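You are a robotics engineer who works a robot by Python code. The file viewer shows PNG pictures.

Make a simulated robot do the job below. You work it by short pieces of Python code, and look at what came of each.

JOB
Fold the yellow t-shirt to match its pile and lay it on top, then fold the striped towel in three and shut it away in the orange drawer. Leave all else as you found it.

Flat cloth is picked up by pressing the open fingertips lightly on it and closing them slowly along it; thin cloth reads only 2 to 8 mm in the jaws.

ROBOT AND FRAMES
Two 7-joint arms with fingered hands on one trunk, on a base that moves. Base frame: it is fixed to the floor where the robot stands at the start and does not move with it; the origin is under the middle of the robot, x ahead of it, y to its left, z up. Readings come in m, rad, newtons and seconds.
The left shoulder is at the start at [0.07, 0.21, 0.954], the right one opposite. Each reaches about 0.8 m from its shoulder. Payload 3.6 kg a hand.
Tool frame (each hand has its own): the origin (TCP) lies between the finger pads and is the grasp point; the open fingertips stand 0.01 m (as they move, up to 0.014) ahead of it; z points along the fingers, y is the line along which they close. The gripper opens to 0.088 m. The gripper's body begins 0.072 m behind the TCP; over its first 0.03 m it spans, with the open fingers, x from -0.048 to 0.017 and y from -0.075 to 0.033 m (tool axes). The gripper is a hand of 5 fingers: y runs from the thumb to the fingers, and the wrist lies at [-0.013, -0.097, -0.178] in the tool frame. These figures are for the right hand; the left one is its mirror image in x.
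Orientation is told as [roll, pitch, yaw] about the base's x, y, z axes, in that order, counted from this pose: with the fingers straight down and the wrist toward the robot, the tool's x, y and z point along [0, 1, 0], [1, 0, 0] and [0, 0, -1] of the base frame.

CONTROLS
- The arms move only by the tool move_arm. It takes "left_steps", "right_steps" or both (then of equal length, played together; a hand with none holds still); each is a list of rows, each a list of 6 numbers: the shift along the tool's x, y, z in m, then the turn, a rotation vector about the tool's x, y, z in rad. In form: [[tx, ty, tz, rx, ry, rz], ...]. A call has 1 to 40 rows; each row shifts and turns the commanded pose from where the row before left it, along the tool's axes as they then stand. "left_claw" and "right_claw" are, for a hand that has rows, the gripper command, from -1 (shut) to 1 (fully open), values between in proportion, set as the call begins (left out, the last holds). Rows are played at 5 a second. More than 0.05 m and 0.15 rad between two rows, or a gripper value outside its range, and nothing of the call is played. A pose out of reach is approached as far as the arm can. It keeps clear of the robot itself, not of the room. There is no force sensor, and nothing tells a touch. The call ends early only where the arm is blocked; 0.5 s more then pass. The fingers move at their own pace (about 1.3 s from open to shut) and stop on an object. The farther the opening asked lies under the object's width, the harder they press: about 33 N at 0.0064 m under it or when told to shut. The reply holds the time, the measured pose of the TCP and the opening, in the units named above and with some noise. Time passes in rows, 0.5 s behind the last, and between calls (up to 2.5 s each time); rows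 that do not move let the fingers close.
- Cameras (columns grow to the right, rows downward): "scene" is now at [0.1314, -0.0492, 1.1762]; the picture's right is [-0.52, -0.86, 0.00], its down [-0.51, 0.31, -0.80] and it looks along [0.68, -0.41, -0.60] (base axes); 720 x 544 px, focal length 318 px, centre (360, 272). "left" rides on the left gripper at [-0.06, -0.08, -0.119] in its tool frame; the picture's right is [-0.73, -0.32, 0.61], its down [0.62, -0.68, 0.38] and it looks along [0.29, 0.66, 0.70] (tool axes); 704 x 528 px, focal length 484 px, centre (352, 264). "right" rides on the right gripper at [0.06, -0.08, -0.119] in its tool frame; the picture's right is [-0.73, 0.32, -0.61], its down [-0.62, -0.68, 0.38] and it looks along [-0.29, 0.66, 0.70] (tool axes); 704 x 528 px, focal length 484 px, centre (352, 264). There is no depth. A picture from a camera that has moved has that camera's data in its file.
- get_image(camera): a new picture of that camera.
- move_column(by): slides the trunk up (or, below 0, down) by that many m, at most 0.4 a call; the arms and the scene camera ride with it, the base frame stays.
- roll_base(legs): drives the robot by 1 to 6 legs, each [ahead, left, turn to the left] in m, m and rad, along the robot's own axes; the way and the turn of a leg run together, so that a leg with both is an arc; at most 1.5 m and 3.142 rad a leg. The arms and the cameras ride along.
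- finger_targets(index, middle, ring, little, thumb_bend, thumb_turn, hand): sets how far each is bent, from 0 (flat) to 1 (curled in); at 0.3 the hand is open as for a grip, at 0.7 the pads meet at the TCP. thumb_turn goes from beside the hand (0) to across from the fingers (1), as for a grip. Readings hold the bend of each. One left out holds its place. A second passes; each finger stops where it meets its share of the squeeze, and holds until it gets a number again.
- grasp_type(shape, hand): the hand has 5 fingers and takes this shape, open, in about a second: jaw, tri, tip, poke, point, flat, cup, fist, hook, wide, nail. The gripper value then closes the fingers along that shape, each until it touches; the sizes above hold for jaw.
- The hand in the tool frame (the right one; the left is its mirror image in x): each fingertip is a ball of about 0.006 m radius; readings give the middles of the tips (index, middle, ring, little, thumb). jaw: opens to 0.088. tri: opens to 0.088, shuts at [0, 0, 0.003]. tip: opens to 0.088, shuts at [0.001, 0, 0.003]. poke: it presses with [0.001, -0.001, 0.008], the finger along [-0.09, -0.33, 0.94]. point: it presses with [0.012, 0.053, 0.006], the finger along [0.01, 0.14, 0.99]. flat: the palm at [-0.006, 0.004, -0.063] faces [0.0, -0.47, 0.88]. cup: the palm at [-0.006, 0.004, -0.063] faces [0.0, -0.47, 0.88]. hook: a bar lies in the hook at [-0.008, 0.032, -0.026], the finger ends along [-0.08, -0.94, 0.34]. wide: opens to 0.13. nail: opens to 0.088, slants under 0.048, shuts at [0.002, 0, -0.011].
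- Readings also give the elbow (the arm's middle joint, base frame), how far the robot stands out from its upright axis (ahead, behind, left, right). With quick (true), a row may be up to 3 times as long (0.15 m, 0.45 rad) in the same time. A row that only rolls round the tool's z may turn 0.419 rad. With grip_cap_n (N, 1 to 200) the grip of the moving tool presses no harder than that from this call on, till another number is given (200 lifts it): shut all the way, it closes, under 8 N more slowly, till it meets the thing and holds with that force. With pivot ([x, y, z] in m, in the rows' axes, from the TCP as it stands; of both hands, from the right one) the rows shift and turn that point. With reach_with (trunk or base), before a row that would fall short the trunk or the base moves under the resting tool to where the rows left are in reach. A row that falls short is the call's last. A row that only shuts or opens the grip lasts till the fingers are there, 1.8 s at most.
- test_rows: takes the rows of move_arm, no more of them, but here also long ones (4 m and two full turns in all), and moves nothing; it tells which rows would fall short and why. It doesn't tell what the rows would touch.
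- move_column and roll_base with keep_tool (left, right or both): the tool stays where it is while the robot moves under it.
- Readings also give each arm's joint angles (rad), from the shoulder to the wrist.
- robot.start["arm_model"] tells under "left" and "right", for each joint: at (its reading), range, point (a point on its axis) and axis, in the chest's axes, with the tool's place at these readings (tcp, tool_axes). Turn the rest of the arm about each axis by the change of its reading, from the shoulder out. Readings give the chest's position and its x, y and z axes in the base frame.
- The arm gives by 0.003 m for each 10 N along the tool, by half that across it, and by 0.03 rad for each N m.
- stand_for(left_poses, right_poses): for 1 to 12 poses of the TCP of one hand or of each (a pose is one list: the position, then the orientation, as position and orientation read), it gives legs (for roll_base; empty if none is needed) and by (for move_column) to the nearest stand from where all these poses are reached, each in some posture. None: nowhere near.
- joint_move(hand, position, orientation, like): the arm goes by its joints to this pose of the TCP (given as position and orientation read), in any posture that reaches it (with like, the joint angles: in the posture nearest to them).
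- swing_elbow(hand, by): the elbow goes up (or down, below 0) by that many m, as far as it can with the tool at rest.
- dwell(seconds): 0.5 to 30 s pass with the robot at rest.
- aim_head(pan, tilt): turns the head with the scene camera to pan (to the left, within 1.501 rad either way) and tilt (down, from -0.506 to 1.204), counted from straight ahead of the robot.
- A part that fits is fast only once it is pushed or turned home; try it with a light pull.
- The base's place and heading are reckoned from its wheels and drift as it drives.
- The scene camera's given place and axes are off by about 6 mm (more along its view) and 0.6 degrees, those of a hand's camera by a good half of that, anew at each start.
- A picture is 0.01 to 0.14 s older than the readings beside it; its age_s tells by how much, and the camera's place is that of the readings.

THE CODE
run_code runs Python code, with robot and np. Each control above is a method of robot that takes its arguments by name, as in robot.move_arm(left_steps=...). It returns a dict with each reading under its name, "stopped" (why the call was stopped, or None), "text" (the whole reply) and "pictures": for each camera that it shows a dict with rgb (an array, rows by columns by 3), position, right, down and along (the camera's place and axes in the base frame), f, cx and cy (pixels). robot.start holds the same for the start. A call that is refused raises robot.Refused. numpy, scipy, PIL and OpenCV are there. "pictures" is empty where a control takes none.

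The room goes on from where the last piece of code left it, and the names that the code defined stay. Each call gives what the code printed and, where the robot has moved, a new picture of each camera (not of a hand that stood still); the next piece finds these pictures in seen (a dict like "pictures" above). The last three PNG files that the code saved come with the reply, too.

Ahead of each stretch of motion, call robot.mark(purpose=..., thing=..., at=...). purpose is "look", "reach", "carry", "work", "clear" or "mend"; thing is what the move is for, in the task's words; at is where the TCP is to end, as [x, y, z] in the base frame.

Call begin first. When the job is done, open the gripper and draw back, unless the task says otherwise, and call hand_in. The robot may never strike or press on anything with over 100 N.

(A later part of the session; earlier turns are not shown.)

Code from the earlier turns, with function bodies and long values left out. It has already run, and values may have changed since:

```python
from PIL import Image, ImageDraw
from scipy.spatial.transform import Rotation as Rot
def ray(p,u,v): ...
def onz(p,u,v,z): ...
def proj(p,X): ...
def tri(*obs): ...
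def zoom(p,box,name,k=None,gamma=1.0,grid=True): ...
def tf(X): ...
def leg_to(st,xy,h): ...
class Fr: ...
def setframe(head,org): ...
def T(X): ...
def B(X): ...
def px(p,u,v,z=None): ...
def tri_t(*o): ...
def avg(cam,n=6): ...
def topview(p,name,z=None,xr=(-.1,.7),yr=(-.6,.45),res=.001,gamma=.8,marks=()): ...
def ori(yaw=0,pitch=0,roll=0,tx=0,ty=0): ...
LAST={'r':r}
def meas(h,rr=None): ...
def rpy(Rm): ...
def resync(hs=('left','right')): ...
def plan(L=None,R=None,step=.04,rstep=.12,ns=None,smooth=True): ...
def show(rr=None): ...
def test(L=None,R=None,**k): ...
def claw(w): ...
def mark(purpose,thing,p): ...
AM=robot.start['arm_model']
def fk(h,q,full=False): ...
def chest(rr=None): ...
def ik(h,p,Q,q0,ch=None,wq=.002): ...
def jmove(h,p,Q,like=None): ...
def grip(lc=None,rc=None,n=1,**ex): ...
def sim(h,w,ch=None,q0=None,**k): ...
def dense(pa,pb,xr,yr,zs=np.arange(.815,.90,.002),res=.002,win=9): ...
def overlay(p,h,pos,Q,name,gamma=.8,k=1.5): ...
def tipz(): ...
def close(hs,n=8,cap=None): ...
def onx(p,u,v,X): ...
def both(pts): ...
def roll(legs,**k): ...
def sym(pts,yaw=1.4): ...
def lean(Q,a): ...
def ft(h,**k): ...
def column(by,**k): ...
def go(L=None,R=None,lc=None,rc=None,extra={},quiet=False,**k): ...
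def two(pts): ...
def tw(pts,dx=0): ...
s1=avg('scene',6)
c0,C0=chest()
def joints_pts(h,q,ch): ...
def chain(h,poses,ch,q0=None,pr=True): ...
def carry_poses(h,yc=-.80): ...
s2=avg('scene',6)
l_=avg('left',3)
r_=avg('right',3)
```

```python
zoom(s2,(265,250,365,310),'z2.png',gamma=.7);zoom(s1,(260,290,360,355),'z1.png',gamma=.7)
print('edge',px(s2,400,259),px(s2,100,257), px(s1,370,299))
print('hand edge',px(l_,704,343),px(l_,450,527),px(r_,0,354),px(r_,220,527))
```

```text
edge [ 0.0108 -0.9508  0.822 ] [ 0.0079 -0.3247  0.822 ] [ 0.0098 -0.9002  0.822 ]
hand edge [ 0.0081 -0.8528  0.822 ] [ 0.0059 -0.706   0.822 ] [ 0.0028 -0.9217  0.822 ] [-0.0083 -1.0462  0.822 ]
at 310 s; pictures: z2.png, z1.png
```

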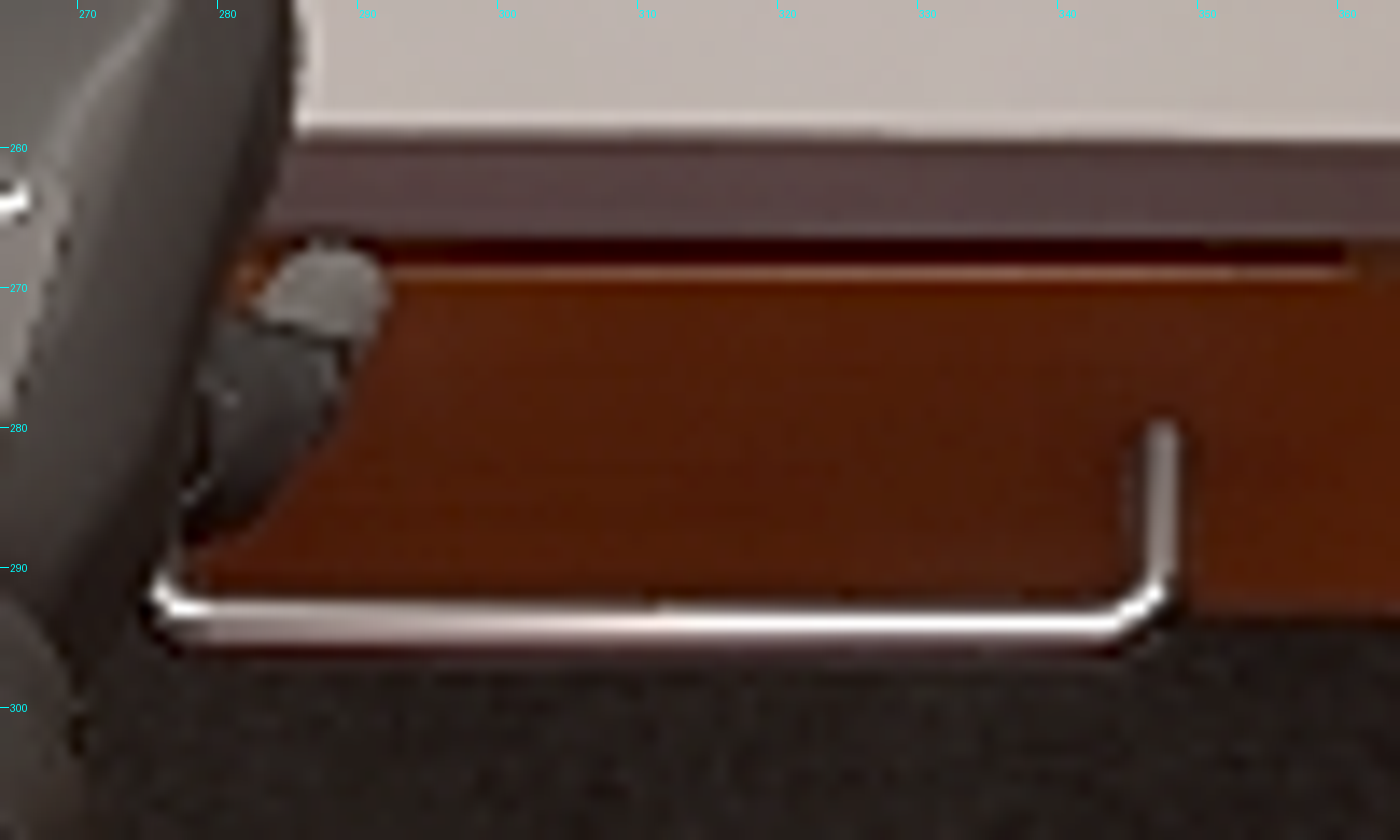

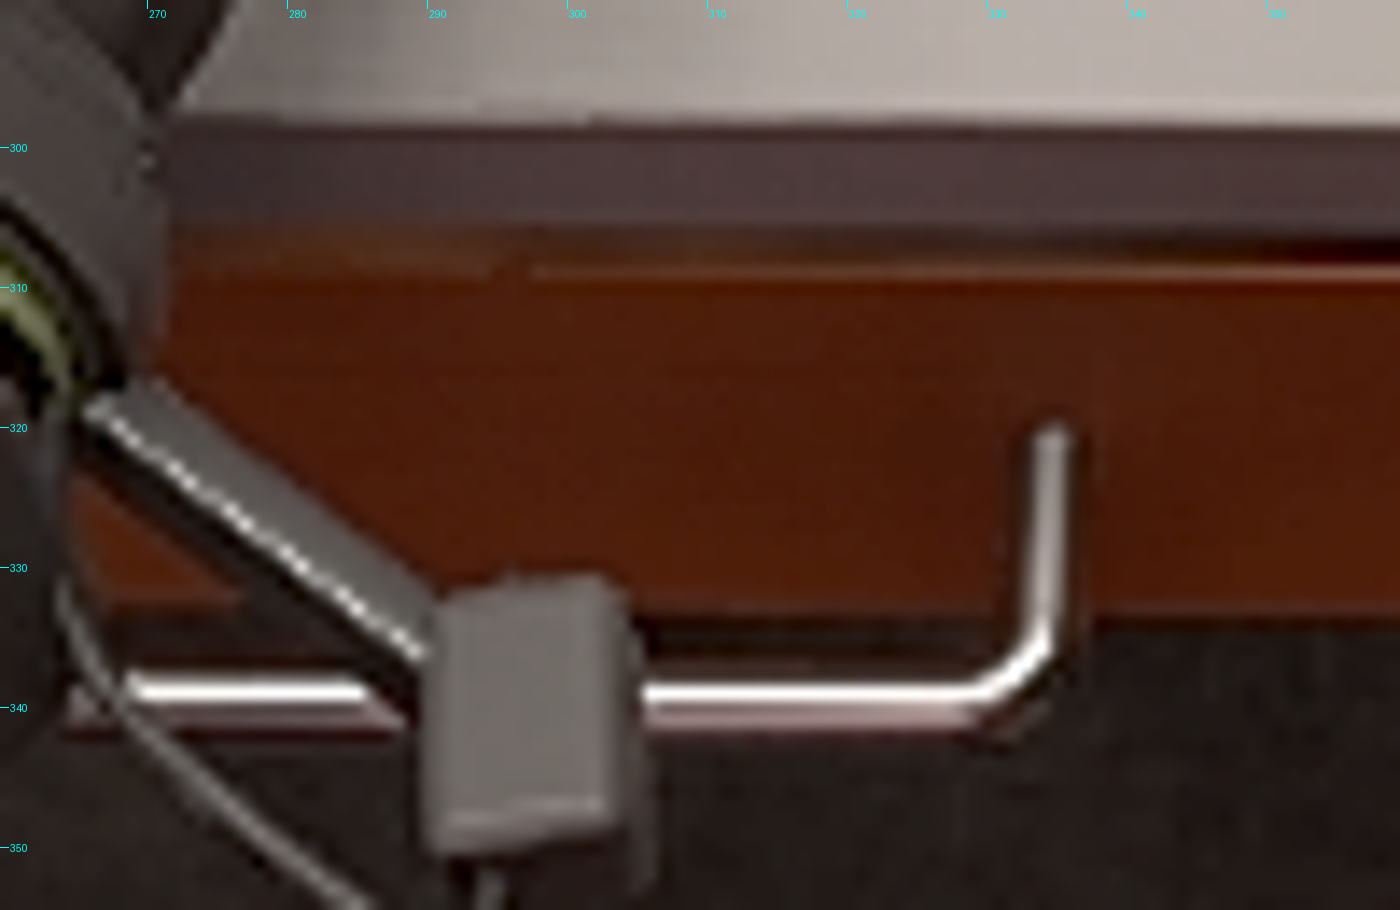

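```python
print('post root',tri_t((s1,334.3,320.7),(s2,347,280.5)))
print('corner',tri_t((s1,332,338.3),(s2,345.5,293.5)))
print('front top',tri_t((s1,334,309),(s2,347,269)))
print('front bottom',tri_t((s1,336,333.8),(s2,348,294)))
print('table edge',tri_t((s1,334,298.4),(s2,347,259.3)))
for X in (0.0,0.01,0.02):
    print(X,'root',onx(s1,334.3,320.7,X).round(3),onx(s2,347,280.5,X).round(3),'top',onx(s1,334,309,X)[2].round(3),onx(s2,347,269,X)[2].round(3),'bot',onx(s1,336,333.8,X)[2].round(3),onx(s2,348,294,X)[2].round(3))
for z in (.73,.74,.75):print(z,'bar',px(s1,315,339.3,z).round(3),px(s2,311,294.3,z).round(3),px(s2,275.5,292,z).round(3),px(s2,347,292,z).round(3))
print(onx(s2,174,267,.01),onx(s2,193,292,.01),onx(s2,440,295,.01))
```

```text
post root (array([ 0.0135, -0.8372,  0.7361]), [array([0.2, 0.1]), array([-0.2, -0. ])])
corner (array([-0.0201, -0.8349,  0.7336]), [array([0.3, 0.1]), array([-0.2, -0.1])])
front top (array([ 0.0131, -0.8392,  0.7815]), [array([-0., -0.]), array([-0.,  0.])])
front bottom (array([ 0.0163, -0.8368,  0.6725]), [array([0.5, 0.1]), array([-0.4, -0.1])])
table edge (array([ 0.017 , -0.8405,  0.811 ]), [array([-0.3, -0.1]), array([0.2, 0.1])])
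0.0 root [ 0.    -0.839  0.763] [ 0.    -0.839  0.756] top 0.805 0.8 bot 0.709 0.698
0.01 root [ 0.01  -0.837  0.743] [ 0.01  -0.838  0.741] top 0.787 0.786 bot 0.687 0.682
0.02 root [ 0.02  -0.836  0.723] [ 0.02  -0.837  0.726] top 0.769 0.772 bot 0.665 0.666
0.73 bar [-0.021 -0.804  0.73 ] [-0.021 -0.757  0.73 ] [-0.016 -0.676  0.73 ] [-0.014 -0.838  0.73 ]
0.74 bar [-0.025 -0.805  0.74 ] [-0.027 -0.759  0.74 ] [-0.022 -0.679  0.74 ] [-0.02  -0.839  0.74 ]
0.75 bar [-0.029 -0.807  0.75 ] [-0.033 -0.761  0.75 ] [-0.029 -0.682  0.75 ] [-0.026 -0.84   0.75 ]
[ 0.01   -0.4622  0.7864] [ 0.01   -0.4595  0.6833] [ 0.01   -1.0622  0.6823]
at 310 s; pictures: none, as the robot has not moved
```

```python
for yh,yw,pt in((-.75,-.15,-1.0),(-.745,-.25,-1.0),(-.745,-.25,-.9)):
    Q=ori(yw,pt);print(yh,yw,pt)
    test(L=[((-.085,yh,.83),ori(yw,-.9)),((-.06,yh,.757),Q),((-.018,yh,.735),Q),((-.29,yh,.735),Q)],step=.03)
```

```text
-0.75 -0.15 -1.0
24 rows: every row is in reach
left fingertips at the last pose, as now bent (base frame): [[0.487, 0.019, 0.752], [0.498, 0.027, 0.752], [0.509, 0.036, 0.754], [0.515, 0.049, 0.761], [0.478, 0.043, 0.714]]
-0.745 -0.25 -1.0
24 rows: every row is in reach
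left fingertips at the last pose, as now bent (base frame): [[0.489, 0.021, 0.752], [0.501, 0.028, 0.752], [0.513, 0.037, 0.754], [0.52, 0.049, 0.761], [0.482, 0.046, 0.714]]
-0.745 -0.25 -0.9
24 rows: every row is in reach
left fingertips at the last pose, as now bent (base frame): [[0.489, 0.02, 0.75], [0.502, 0.027, 0.751], [0.513, 0.035, 0.753], [0.521, 0.046, 0.76], [0.481, 0.048, 0.715]]
at 310 s; pictures: scene
```

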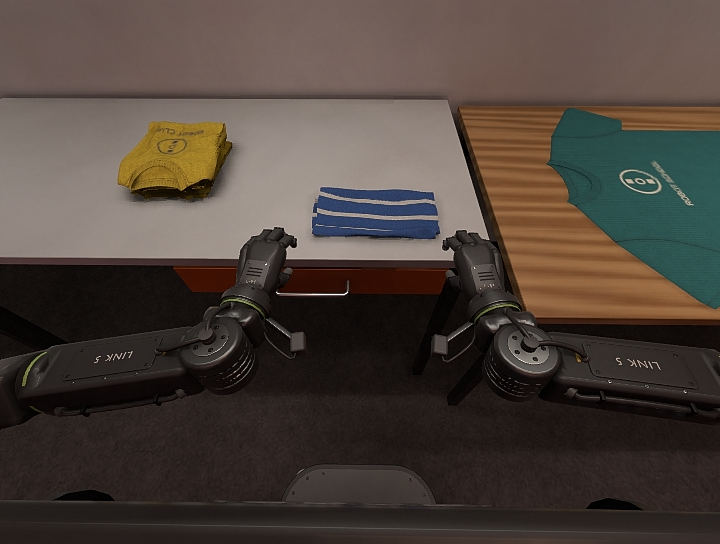

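```python
Qh=ori(-.15,-1.0);yh=-.75
mark('reach','orange drawer',(-.058,yh,.758))
go(L=[((-.08,yh,.83),ori(-.15,-.92)),((-.058,yh,.758),Qh)],lc=claw(.045),step=[.04,.028])
l3=avg('left',3);s3=avg('scene',4)
Image.fromarray((255*(l3['rgb']/255.)**.6).astype(np.uint8)).resize((1408,1056),Image.BICUBIC).save('l.png')
```

```text
left pos [-0.0578 -0.7492  0.7601] err [0.0002 0.0008 0.0021] rpy [ 0.   -1.   -0.15] w 0.0443 q [ 0.37  0.73 -1.41  1.75 -1.37 -1.13  2.1 ] elb [-0.37 -0.48  0.92]
right pos [-0.0703 -1.018   0.9324] err [ 0.0001 -0.0009  0.0002] rpy [ 0.01 -0.78  0.12] w 0.0333 q [ 0.79  1.07 -1.48  2.48 -0.56 -1.3   1.61] elb [-0.32 -1.34  1.03]
t 311.6 stopped None chest [-0.5224 -0.8748  1.1487]
["left joints allow a turn about the tool's z of: [4.189, -2.269]"]
at 312 s; pictures: scene, left, l.png
```

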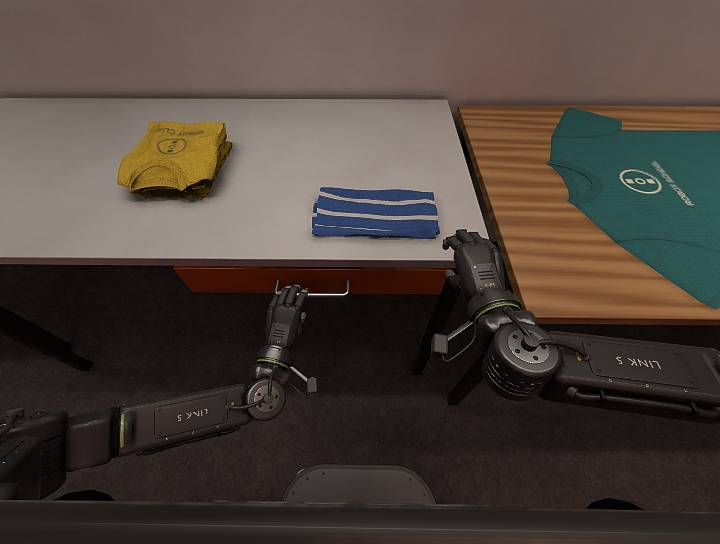

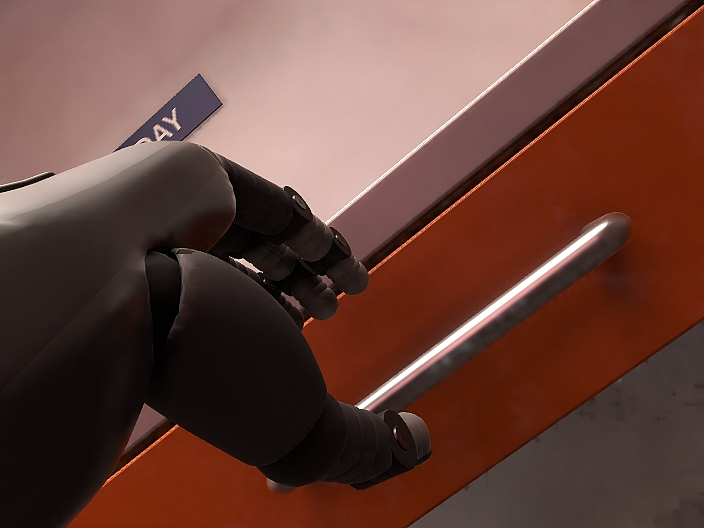

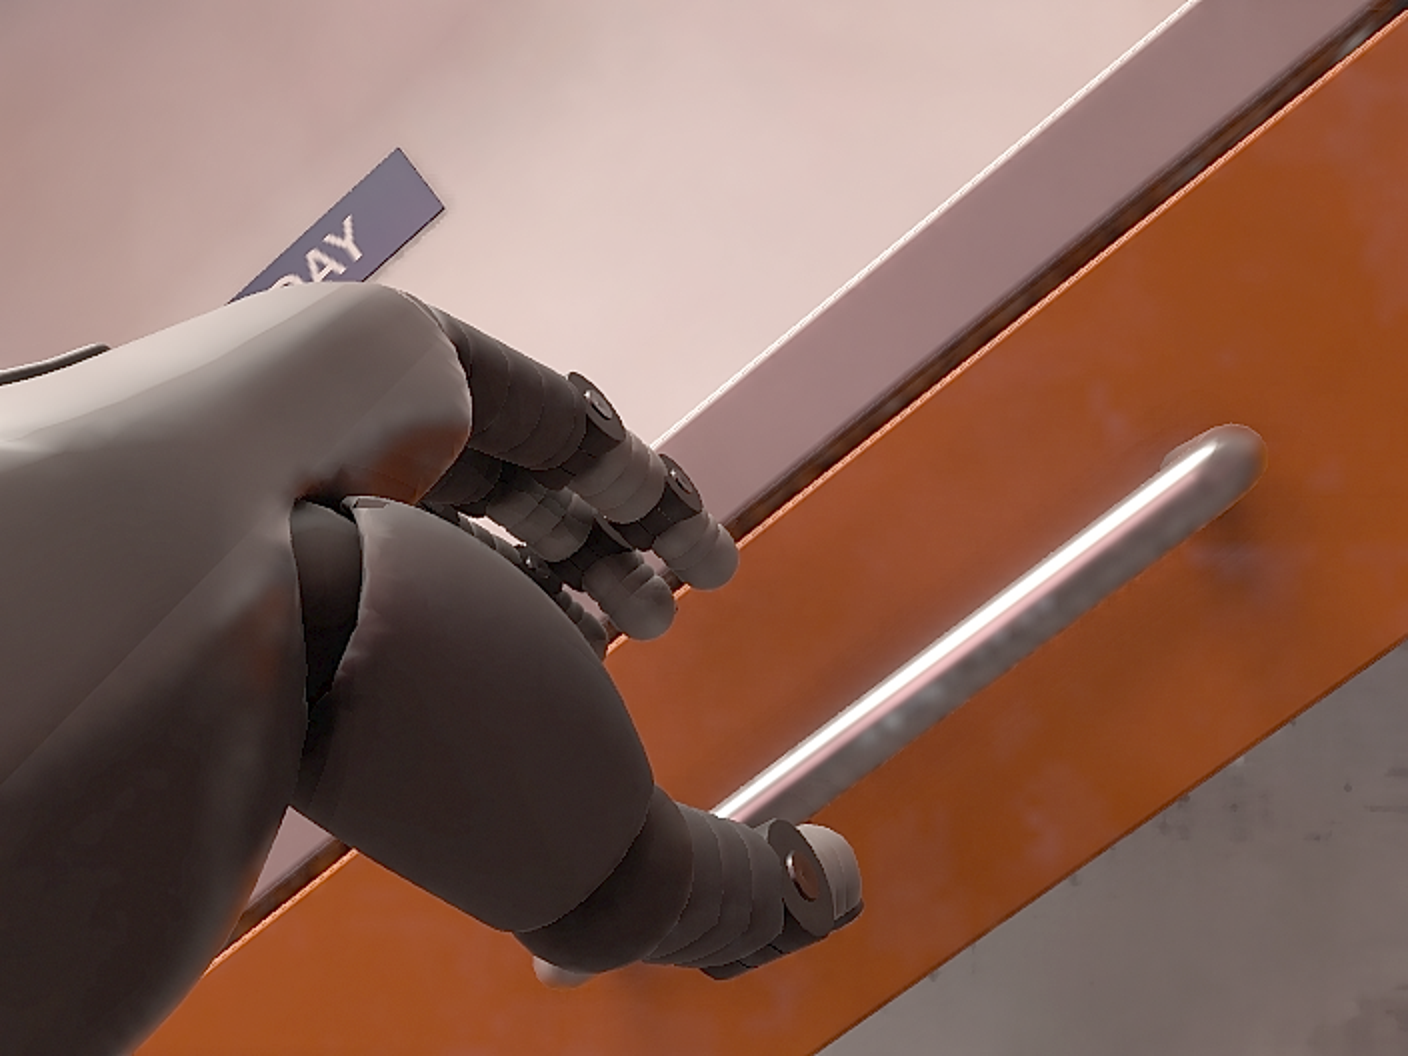

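```python
print(tri_t((l3,612,231),(s2,345.5,293.5)))
for X in(-.03,-.024,-.018):print(X,onx(l3,500,316,X).round(4),onx(l3,400,390,X).round(4))
print('table top edge',onx(l3,450,122,.01),'bottom',onx(l3,520,150,.01),'front top',onx(l3,540,146,.011),'front bottom',onx(l3,560,420,.011))
print(np.array(LAST['r']['left_fingertips']))
```

```text
(array([-0.026 , -0.8381,  0.7414]), [array([-6.8,  3. ]), array([0.9, 0.4])])
-0.03 [-0.03   -0.792   0.7408] [-0.03   -0.7467  0.741 ]
-0.024 [-0.024  -0.7921  0.7403] [-0.024  -0.7453  0.7405]
-0.018 [-0.018  -0.7922  0.7398] [-0.018  -0.7439  0.74  ]
table top edge [ 0.01   -0.8304  0.819 ] bottom [ 0.01   -0.8449  0.7889] front top [ 0.011  -0.8525  0.7849] front bottom [ 0.011  -0.7848  0.6888]
[[-0.0053  0.0283  0.0036]
 [ 0.0086  0.0285  0.0032]
 [ 0.0231  0.0293  0.0003]
 [ 0.0355  0.0317 -0.0101]
 [ 0.0001 -0.0284  0.0027]]
at 312 s; pictures: none, as the robot has not moved
```

```python
ph=np.array([-.0205,yh,.7365])
mark('reach','orange drawer',ph)
go(L=[(ph,Qh)],lc=claw(.034),step=.011,quiet=True)
close('l',n=4,cap=25)
tipz();print(np.array(LAST['r']['left_fingertips']))
```

```text
left pos [-0.0186 -0.7505  0.7334] err [ 0.0019 -0.0005 -0.0031] rpy [ 0.01 -1.   -0.16] w 0.0013 q [ 0.42  0.65 -1.4   1.56 -1.39 -1.06  2.21] elb [-0.35 -0.5   0.91]
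right pos [-0.0698 -1.0178  0.9323] err [ 0.0006 -0.0007  0.0001] rpy [ 0.01 -0.78  0.13] w 0.0333 q [ 0.79  1.07 -1.48  2.49 -0.57 -1.3   1.61] elb [-0.33 -1.34  1.03]
t 315.3 stopped None chest [-0.5214 -0.8736  1.1495]
["left joints allow a turn about the tool's z of: [2.269, -2.443]"]
left tip bottoms [0.7301 0.7252 0.7277 0.7375 0.7243] bend [0.71, 0.73, 0.72, 0.71, 0.69, 1.0]
right tip bottoms [0.9399 0.9399 0.9418 0.95   0.9085] bend [0.55, 0.55, 0.56, 0.56, 0.54, 1.0]
[[-0.0025  0.0042  0.0015]
 [ 0.0081 -0.0018  0.0014]
 [ 0.0234 -0.0002 -0.0008]
 [ 0.0367  0.0052 -0.0104]
 [-0.0008 -0.0031  0.001 ]]
at 315 s; pictures: scene, left
```

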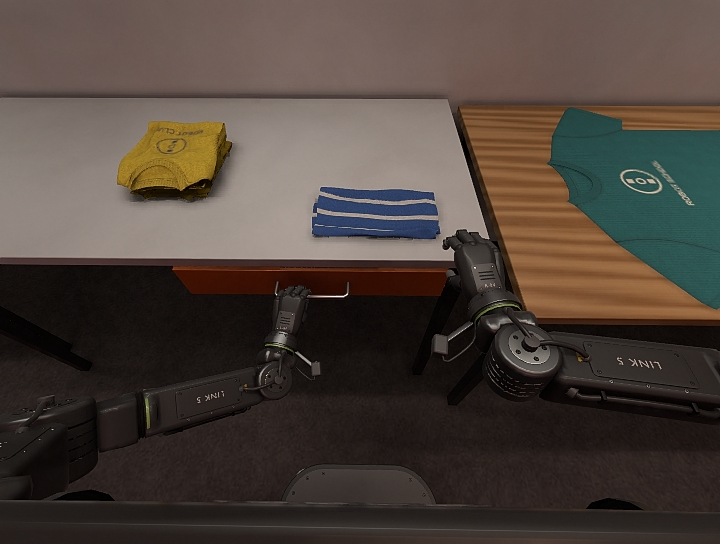

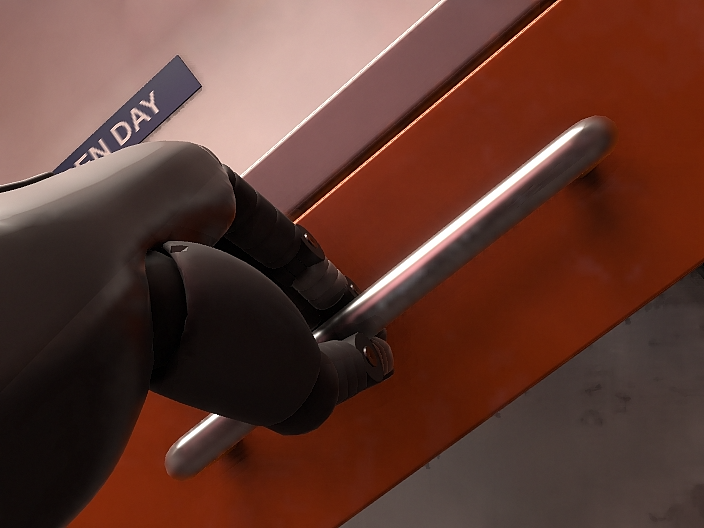

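```python
p1=ph+[-.20,0,0.001]
mark('work','orange drawer',p1)
go(L=[(ph+[-.015,0,.001],Qh),(p1,Qh)],step=[.008,.02])
s4=avg('scene',4)
Image.fromarray((255*(s4['rgb']/255.)**.6).astype(np.uint8)).resize((1440,1088),Image.BICUBIC).save('s.png')
print(np.array(LAST['r']['left_fingertips']))
```

```text
left pos [-0.2174 -0.7517  0.7353] err [ 0.0031 -0.0017 -0.0022] rpy [ 0.01 -1.   -0.15] w 0.0001 q [-0.19  0.74 -1.2   1.86 -1.8  -1.2   2.12] elb [-0.5  -0.48  0.91]
right pos [-0.0699 -1.018   0.9322] err [ 0.0006 -0.0009  0.    ] rpy [ 0.01 -0.78  0.12] w 0.0333 q [ 0.79  1.07 -1.48  2.48 -0.57 -1.3   1.61] elb [-0.32 -1.34  1.03]
t 318.3 stopped None chest [-0.5218 -0.8749  1.1506]
["left joints allow a turn about the tool's z of: [1.396, -2.793]"]
[[-0.0057  0.0019  0.0022]
 [ 0.0078 -0.0024 -0.0003]
 [ 0.0222 -0.0022 -0.0016]
 [ 0.0358  0.003  -0.0103]
 [-0.0004 -0.0059  0.0015]]
at 318 s; pictures: scene, left, s.png
```

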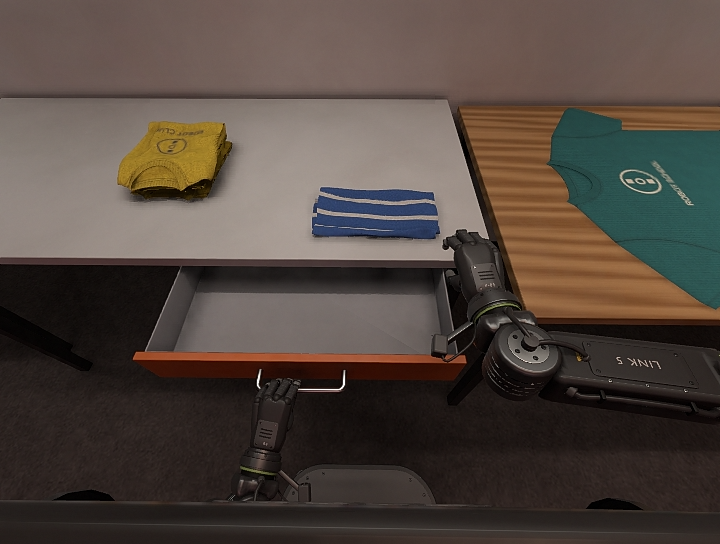

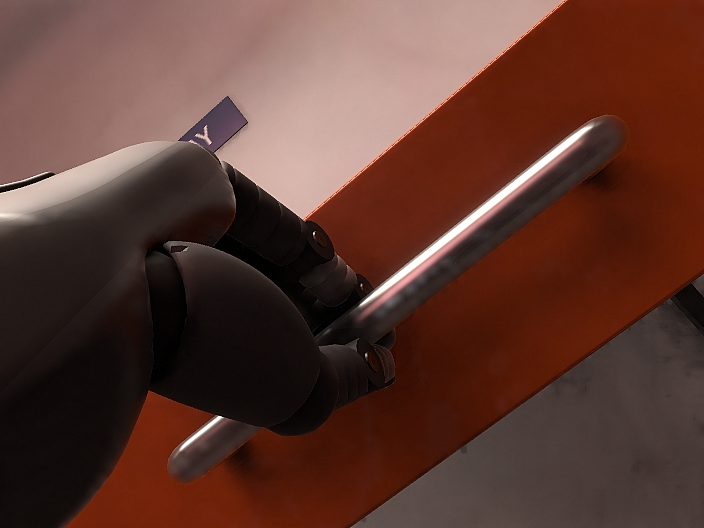

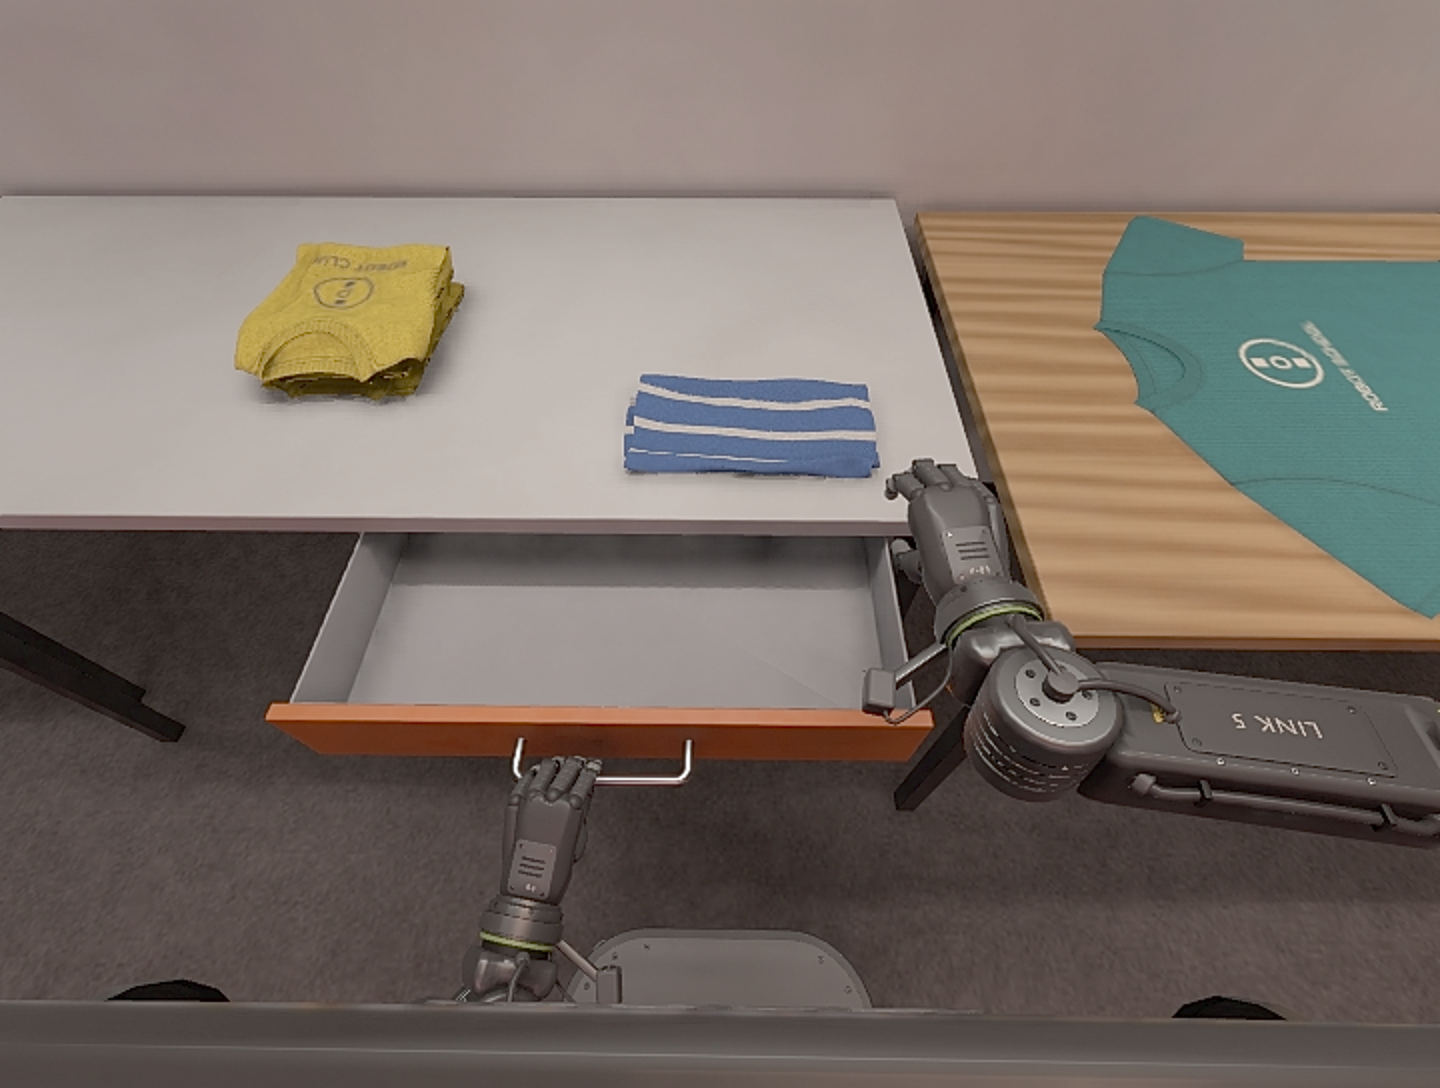

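```python
p2=ph+[-.255,0,0.001]
mark('work','orange drawer',p2)
go(L=[(p2,Qh)],step=.011)
s5=avg('scene',4);zoom(s5,(110,240,490,440),'z.png',gamma=.6)
```

```text
left pos [-0.2748 -0.7521  0.7344] err [ 0.0007 -0.0021 -0.0031] rpy [ 0.01 -1.01 -0.16] w 0.0006 q [-0.41  0.72 -1.09  1.86 -1.98 -1.21  2.16] elb [-0.54 -0.48  0.92]
right pos [-0.0702 -1.0179  0.932 ] err [ 0.0002 -0.0008 -0.0002] rpy [ 0.01 -0.78  0.12] w 0.0333 q [ 0.79  1.07 -1.48  2.48 -0.56 -1.3   1.61] elb [-0.32 -1.34  1.03]
t 319.9 stopped None chest [-0.5221 -0.8751  1.1503]
["left joints allow a turn about the tool's z of: [1.396, -2.269]"]
at 320 s; pictures: scene, left, z.png
```

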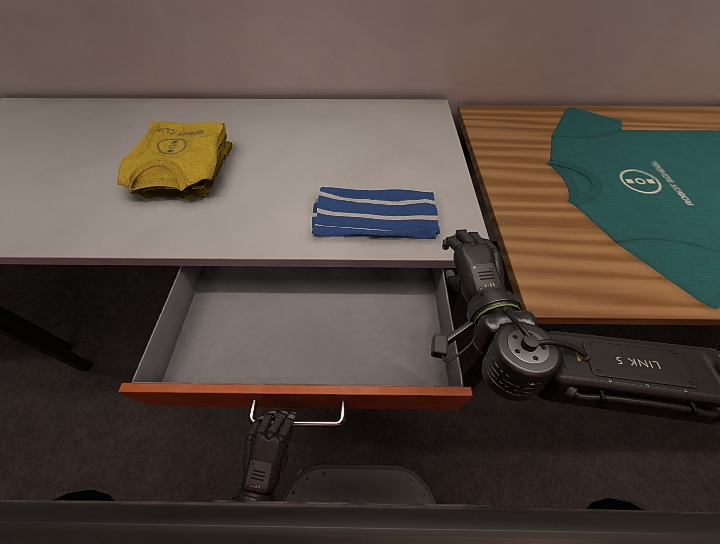

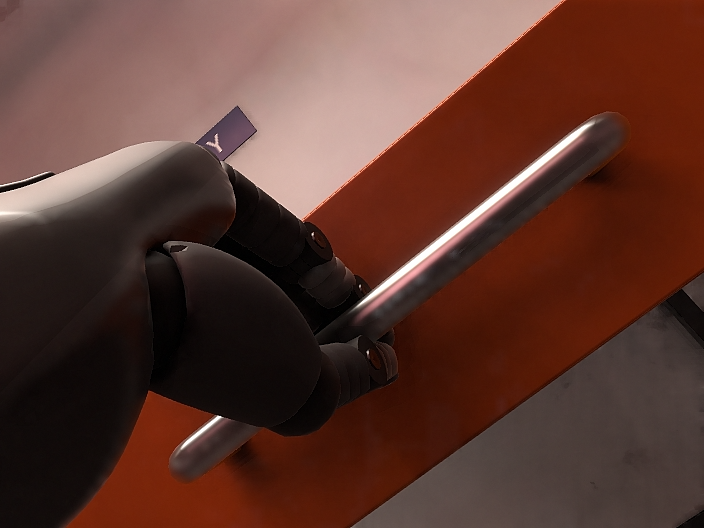

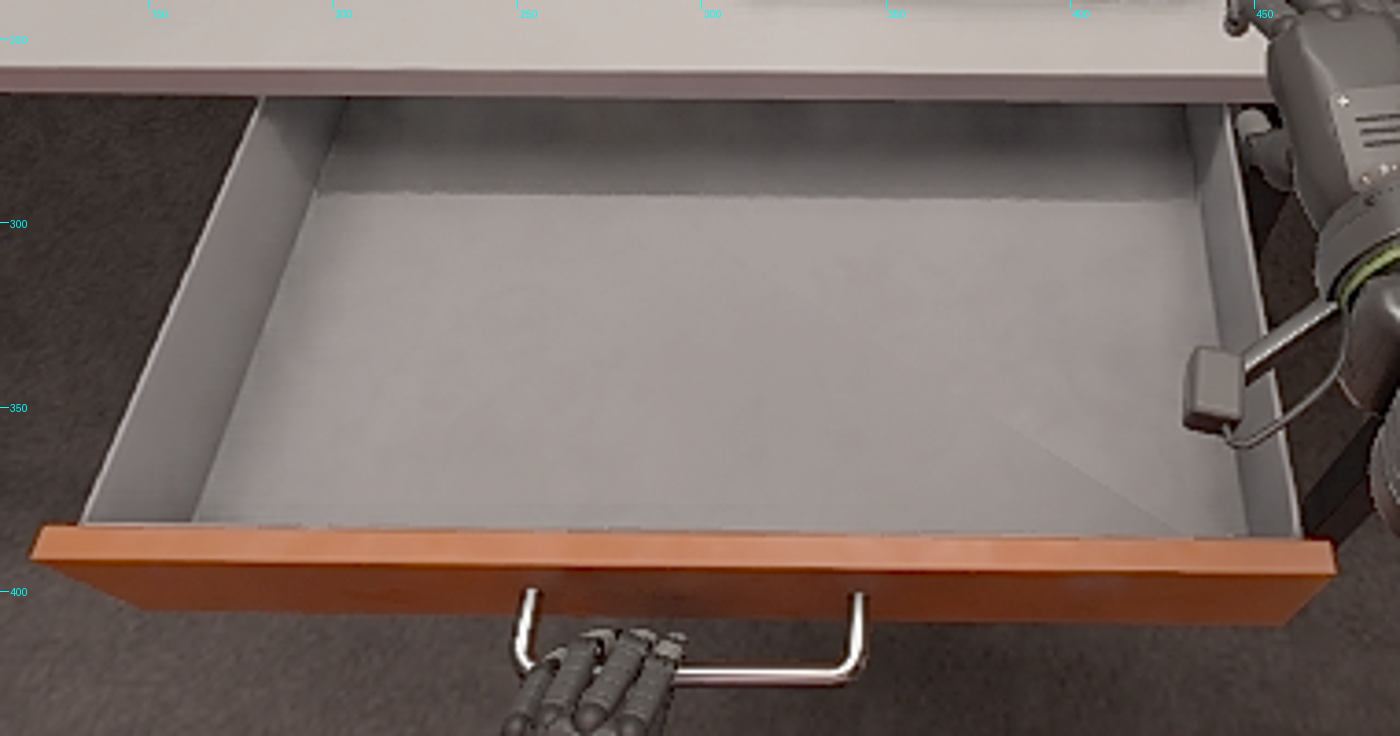

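```python
print('cam',T(s5['position']))
print('front top corners',[px(s5,*uv,.786).round(3) for uv in((121.5,382),(118,391),(470.5,386.5),(472,395))])
print('front bottom',[onx(s5,*uv,-.244).round(3) for uv in((147,404.5),(457.5,409))])
for zt in(.765,.775,.785):
    a=px(s5,133,380,zt);b=px(s5,461,384,zt);W=a[1]-b[1]
    for zf in np.arange(.67,.72,.002):
        c=px(s5,161.5,380,zf);d=px(s5,448,384,zf)
        if c[1]-d[1]<W:print(zt,'walls',a.round(3),b.round(3),'floor',zf,c.round(3),d.round(3));break
zoom(s5,(295,170,455,255),'z.png',gamma=.7)
```

```text
cam [-0.3959 -0.8735  1.3453]
front top corners [array([-0.237, -0.458,  0.786]), array([-0.252, -0.459,  0.786]), array([-0.236, -1.061,  0.786]), array([-0.251, -1.061,  0.786])]
front bottom [array([-0.244, -0.434,  0.655]), array([-0.244, -1.07 ,  0.653])]
0.765 walls [-0.227 -0.462  0.765] [-0.226 -1.052  0.765] floor 0.682 [-0.202 -0.462  0.682] [-0.202 -1.051  0.682]
0.775 walls [-0.23  -0.469  0.775] [-0.229 -1.049  0.775] floor 0.6940000000000001 [-0.206 -0.469  0.694] [-0.206 -1.047  0.694]
0.785 walls [-0.233 -0.476  0.785] [-0.232 -1.046  0.785] floor 0.7040000000000001 [-0.208 -0.475  0.704] [-0.209 -1.045  0.704]
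at 320 s; pictures: z.png
```

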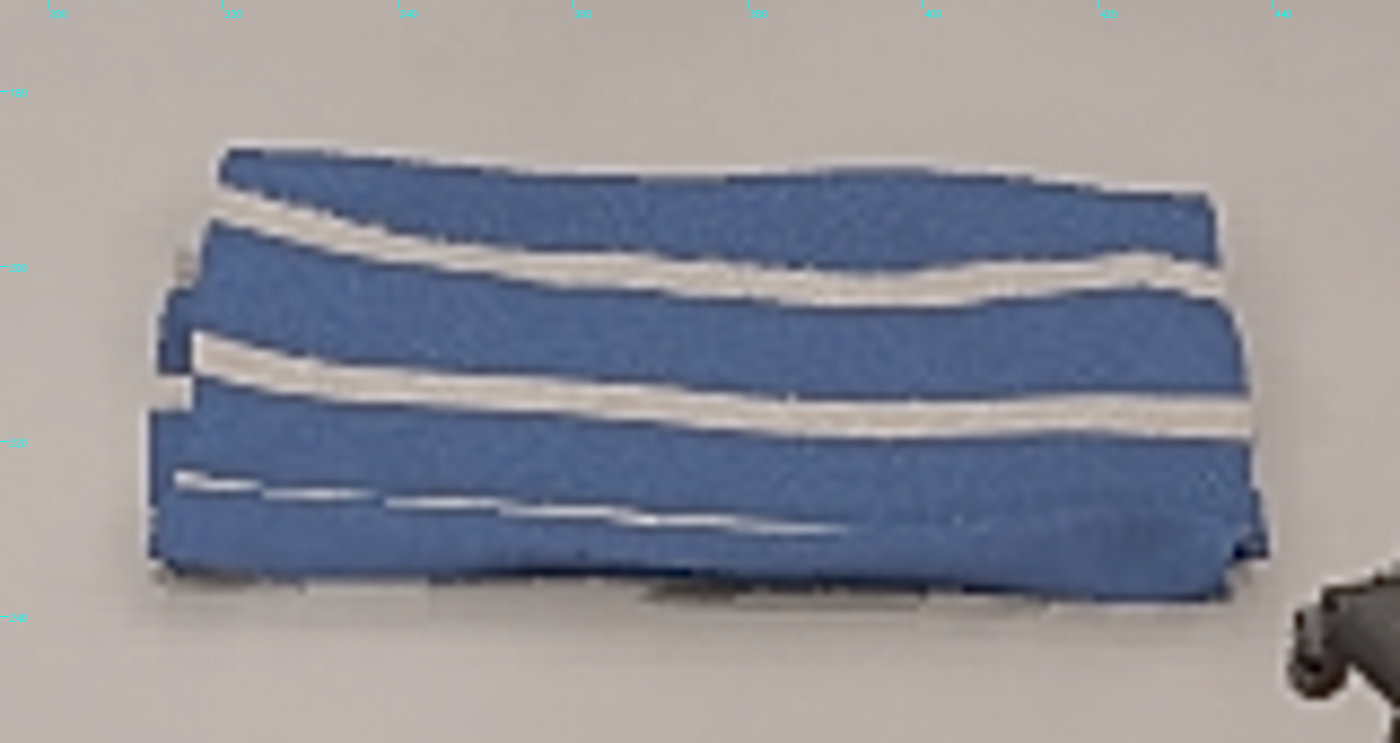

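```python
for uv in[(320,186.7),(330,187),(370,190),(420,191),(432,191.8)]:print(uv,px(s5,*uv,.832).round(3),px(s5,*uv,.84).round(3))
print('flap',px(s5,315,198,.83).round(3),px(s5,315,202,.83).round(3))
print('tri far-left',tri_t((s1,300.3,201.7),(s5,320.3,186.8))[0],'far-right',tri_t((s1,439,207.7),(s5,432.5,191.8))[0])
Ql=ori(-.1,.06);Qr=ori(.1,.06)
L=[((-.303,yh,.757),Qh),((-.305,yh,.82),ori(-.2,-1.0)),((-.22,yh,.865),ori(-.25,-.9)),((-.06,-.76,.90),ori(-.2,-.6)),((.12,-.785,.905),ori(-.1,-.15)),((.197,-.79,.868),Ql)]
R=[None,None,None,((-.0,-1.017,.93),ori(.12,-.55)),((.12,-1.016,.905),ori(.1,-.15)),((.187,-1.016,.868),Qr)]
test(L,R,step=[.012,.03,.04,.045,.045,.03])
```

```text
(320, 186.7) [ 0.224 -0.767  0.832] [ 0.215 -0.769  0.84 ]
(330, 187) [ 0.224 -0.792  0.832] [ 0.214 -0.793  0.84 ]
(370, 190) [ 0.214 -0.889  0.832] [ 0.204 -0.889  0.84 ]
(420, 191) [ 0.212 -1.01   0.832] [ 0.202 -1.008  0.84 ]
(432, 191.8) [ 0.209 -1.039  0.832] [ 0.2   -1.036  0.84 ]
flap [ 0.186 -0.758  0.83 ] [ 0.172 -0.76   0.83 ]
tri far-left [ 0.1956 -0.7719  0.8575] far-right [ 0.2604 -1.053   0.7877]
21 rows: left hand would fall short: row 11 (row 11: joint 4 at its end (1 is at the shoulder); short by 0.032 m and 0.052 rad; another posture of the arm reaches the last pose; with reach_with the robot looks for a place from which the rows are in reach)
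left fingertips at the last pose, as now bent (base frame): [[0.763, -0.367, 0.869], [0.771, -0.356, 0.87], [0.784, -0.348, 0.872], [0.798, -0.344, 0.879], [0.762, -0.36, 0.869]]
right fingertips at the last pose, as now bent (base frame): [[0.607, -0.513, 0.864], [0.597, -0.523, 0.864], [0.588, -0.533, 0.867], [0.581, -0.544, 0.877], [0.571, -0.485, 0.868]]
at 320 s; pictures: scene
```

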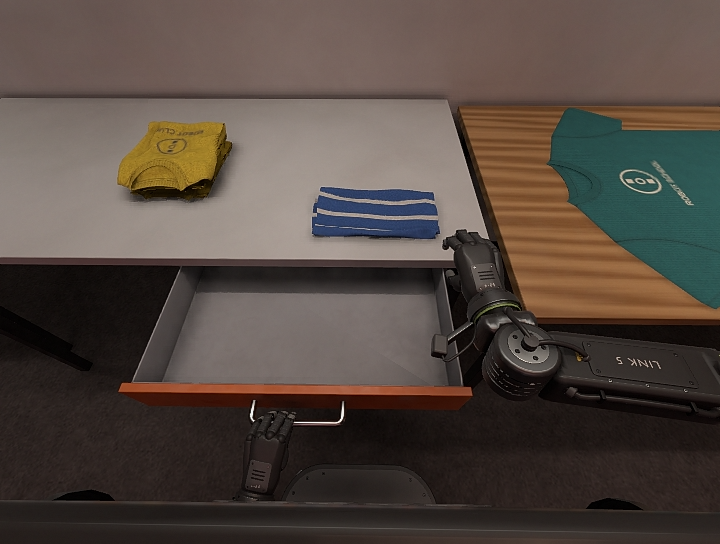

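```python
L=[((-.303,yh,.757),Qh),((-.305,yh,.825),ori(-.18,-1.02)),((-.225,yh,.862),ori(-.2,-.98)),((-.08,-.76,.877),ori(-.2,-.83)),((.02,-.775,.902),ori(-.15,-.52)),((.125,-.787,.903),ori(-.1,-.17)),((.198,-.79,.868),Ql)]
R=[None,None,None,None,((.02,-1.017,.925),ori(.12,-.52)),((.125,-1.016,.905),ori(.1,-.17)),((.187,-1.016,.868),Qr)]
st=[.012,.03,.04,.045,.045,.042,.028]
o=plan(L,R,step=st);rr=robot.test_rows(**{h+'_steps':v[0].tolist() for h,v in o.items()});print(rr['text'].split('\n')[:2])
assert 'every row is in reach' in rr['text']
mark('clear','orange drawer',(-.303,yh,.757))
grip(lc=claw(.036),n=2)
tipz()
```

```text
['every row is in reach', 'left fingertips at the last pose, as now bent (base frame): [[0.764, -0.368, 0.868], [0.772, -0.356, 0.87], [0.785, -0.349, 0.871], [0.798, -0.345, 0.879], [0.763, -0.36, 0.869]]']
left pos [-0.2765 -0.7517  0.7378] err [-0.001  -0.0017  0.0003] rpy [ 0.   -1.   -0.15] w 0.0355 q [-0.42  0.73 -1.09  1.88 -1.98 -1.21  2.15] elb [-0.55 -0.48  0.92]
right pos [-0.0711 -1.0173  0.9326] err [-0.0007 -0.0002  0.0004] rpy [ 0.01 -0.78  0.13] w 0.0333 q [ 0.79  1.07 -1.48  2.48 -0.56 -1.3   1.61] elb [-0.32 -1.34  1.03]
t 321.6 stopped None chest [-0.5251 -0.8736  1.1485]
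["left joints allow a turn about the tool's z of: [1.396, -2.269]"]
left tip bottoms [0.7484 0.7498 0.7511 0.7592 0.7098] bend [0.54, 0.53, 0.54, 0.54, 0.52, 1.0]
right tip bottoms [0.9402 0.9402 0.9421 0.9503 0.9088] bend [0.55, 0.55, 0.56, 0.56, 0.54, 1.0]
at 322 s; pictures: scene, left
```

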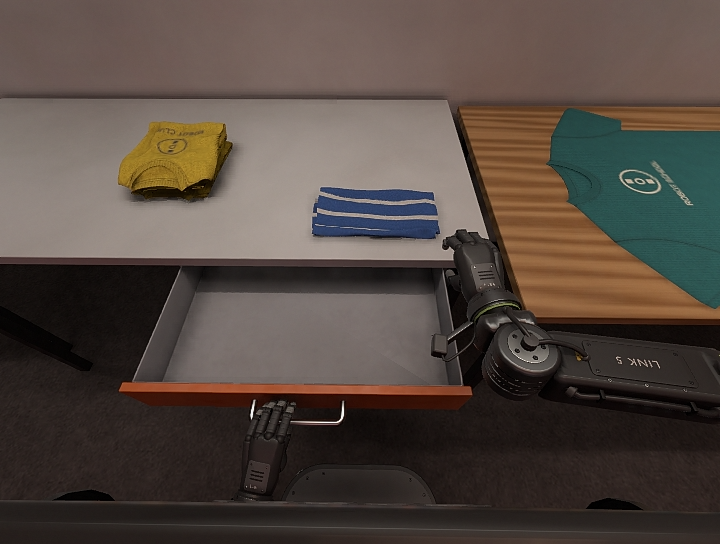

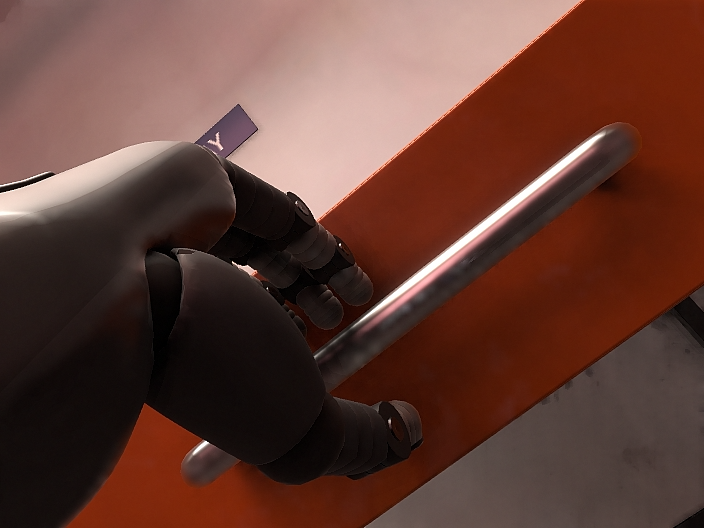

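```python
mark('reach','striped towel',(0.193,-.903,.868))
go(L,R,step=st,extra={'grip_cap_n':14})
l_=avg('left',3);r_=avg('right',3);s6=avg('scene',4)
```

```text
left pos [ 0.1975 -0.7913  0.868 ] err [-0.0005 -0.0013  0.    ] rpy [-0.    0.06 -0.1 ] w 0.0355 q [ 1.19  0.06 -0.87  0.68  0.6  -1.09  0.38] elb [-0.16 -0.66  1.05]
right pos [ 0.1884 -1.017   0.867 ] err [ 0.0014 -0.001  -0.001 ] rpy [-0.    0.06  0.1 ] w 0.0335 q [ 1.32  0.36 -1.39  0.91  1.04 -0.98  0.54] elb [-0.16 -1.16  1.08]
t 327.3 stopped None chest [-0.5209 -0.8753  1.1499]
["left joints allow a turn about the tool's z of: [0.349, -0.524]", "right joints allow a turn about the tool's z of: [0.873, -0.524]"]
at 327 s; pictures: scene, right, left
```

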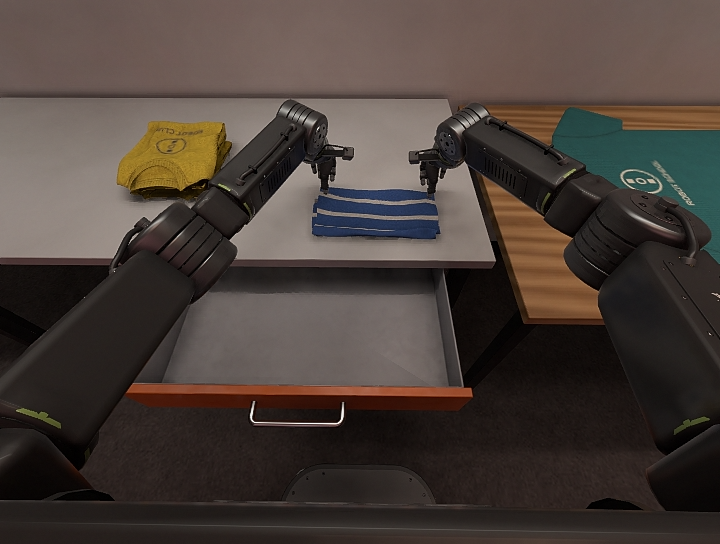

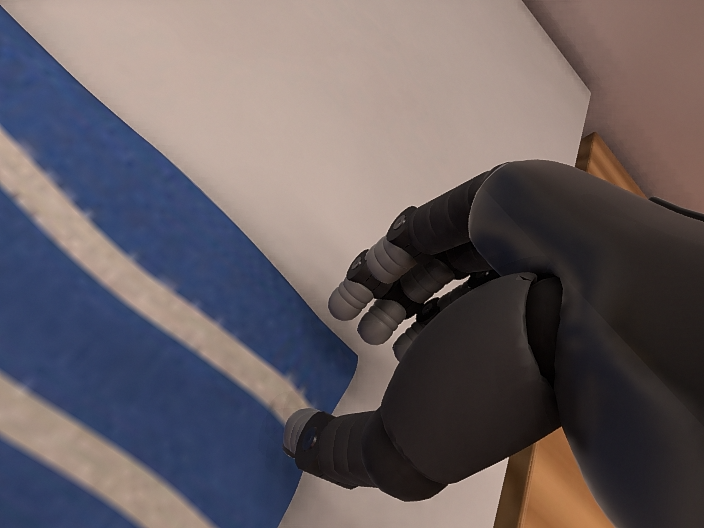

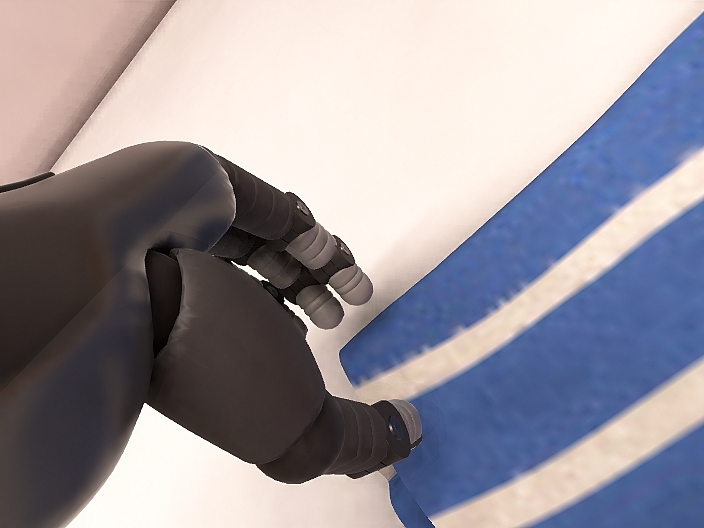

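```python
print('L corner',tri_t((l_,340,353),(s5,320.3,186.8)))
print('L stripe end',tri_t((l_,358,396),(s5,319,192.5)))
print('R corner',tri_t((r_,358,357),(s5,432.5,191.8)))
for z in(.83,.835,.84):
    print(z,'L',[px(l_,*uv,z).round(3) for uv in((340,353),(400,296),(500,208),(358,396),(390,480),(440,520))])
    print(z,'R',[px(r_,*uv,z).round(3) for uv in((358,357),(300,296),(200,188),(280,400),(300,478),(170,520))])
```

```text
L corner (array([ 0.2309, -0.7664,  0.8269]), [array([ 1.5, -0.1]), array([-0.2, -0.2])])
L stripe end (array([ 0.2091, -0.7649,  0.8278]), [array([ 2.3, -0.3]), array([-0.3, -0.3])])
R corner (array([ 0.2233, -1.0438,  0.8198]), [array([0.6, 0.2]), array([-0.1,  0.1])])
0.83 L [array([ 0.229, -0.767,  0.83 ]), array([ 0.229, -0.803,  0.83 ]), array([ 0.227, -0.855,  0.83 ]), array([ 0.208, -0.765,  0.83 ]), array([ 0.175, -0.76 ,  0.83 ]), array([ 0.155, -0.77 ,  0.83 ])]
0.83 R [array([ 0.216, -1.039,  0.83 ]), array([ 0.219, -1.003,  0.83 ]), array([ 0.223, -0.946,  0.83 ]), array([ 0.18, -1.02,  0.83]), array([ 0.163, -1.042,  0.83 ]), array([ 0.13 , -1.011,  0.83 ])]
0.835 L [array([ 0.226, -0.77 ,  0.835]), array([ 0.226, -0.804,  0.835]), array([ 0.223, -0.855,  0.835]), array([ 0.206, -0.767,  0.835]), array([ 0.173, -0.763,  0.835]), array([ 0.154, -0.772,  0.835])]
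0.835 R [array([ 0.213, -1.036,  0.835]), array([ 0.215, -1.002,  0.835]), array([ 0.219, -0.947,  0.835]), array([ 0.178, -1.018,  0.835]), array([ 0.162, -1.039,  0.835]), array([ 0.13 , -1.01 ,  0.835])]
0.84 L [array([ 0.222, -0.772,  0.84 ]), array([ 0.222, -0.806,  0.84 ]), array([ 0.22 , -0.854,  0.84 ]), array([ 0.203, -0.77 ,  0.84 ]), array([ 0.172, -0.766,  0.84 ]), array([ 0.153, -0.774,  0.84 ])]
0.84 R [array([ 0.21 , -1.034,  0.84 ]), array([ 0.212, -1.001,  0.84 ]), array([ 0.216, -0.947,  0.84 ]), array([ 0.176, -1.017,  0.84 ]), array([ 0.16 , -1.037,  0.84 ]), array([ 0.129, -1.009,  0.84 ])]
at 327 s; pictures: none, as the robot has not moved
```

```python
pl=np.array([.205,-.788,.8325]);pr=np.array([.196,-1.012,.8325])
mark('reach','striped towel',(pl+pr)/2)
go(L=[(pl+[0,0,.026],Ql),(pl,Ql)],R=[(pr+[0,0,.026],Qr),(pr,Qr)],lc=claw(.062),rc=claw(.062),ns=[2,4])
tipz()
```

```text
left pos [ 0.2062 -0.7885  0.8314] err [ 0.0012 -0.0005 -0.0011] rpy [-0.    0.06 -0.1 ] w 0.061 q [ 1.22 -0.05 -0.85  0.38  0.62 -0.91  0.27] elb [-0.16 -0.7   1.06]
right pos [ 0.1968 -1.0118  0.8323] err [ 0.0008  0.0002 -0.0002] rpy [-0.    0.06  0.1 ] w 0.0599 q [ 1.27  0.28 -1.38  0.75  1.03 -0.89  0.48] elb [-0.16 -1.14  1.07]
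t 329.8 stopped None chest [-0.5207 -0.8754  1.1499]
["left joints allow a turn about the tool's z of: [0.175, -0.175]", "right joints allow a turn about the tool's z of: [0.698, -0.349]"]
left tip bottoms [0.8187 0.8203 0.8231 0.8345 0.8251] bend [0.42, 0.42, 0.42, 0.43, 0.43, 0.99]
right tip bottoms [0.8203 0.8216 0.8233 0.8349 0.8276] bend [0.42, 0.42, 0.42, 0.43, 0.43, 0.99]
at 330 s; pictures: scene, right, left
```

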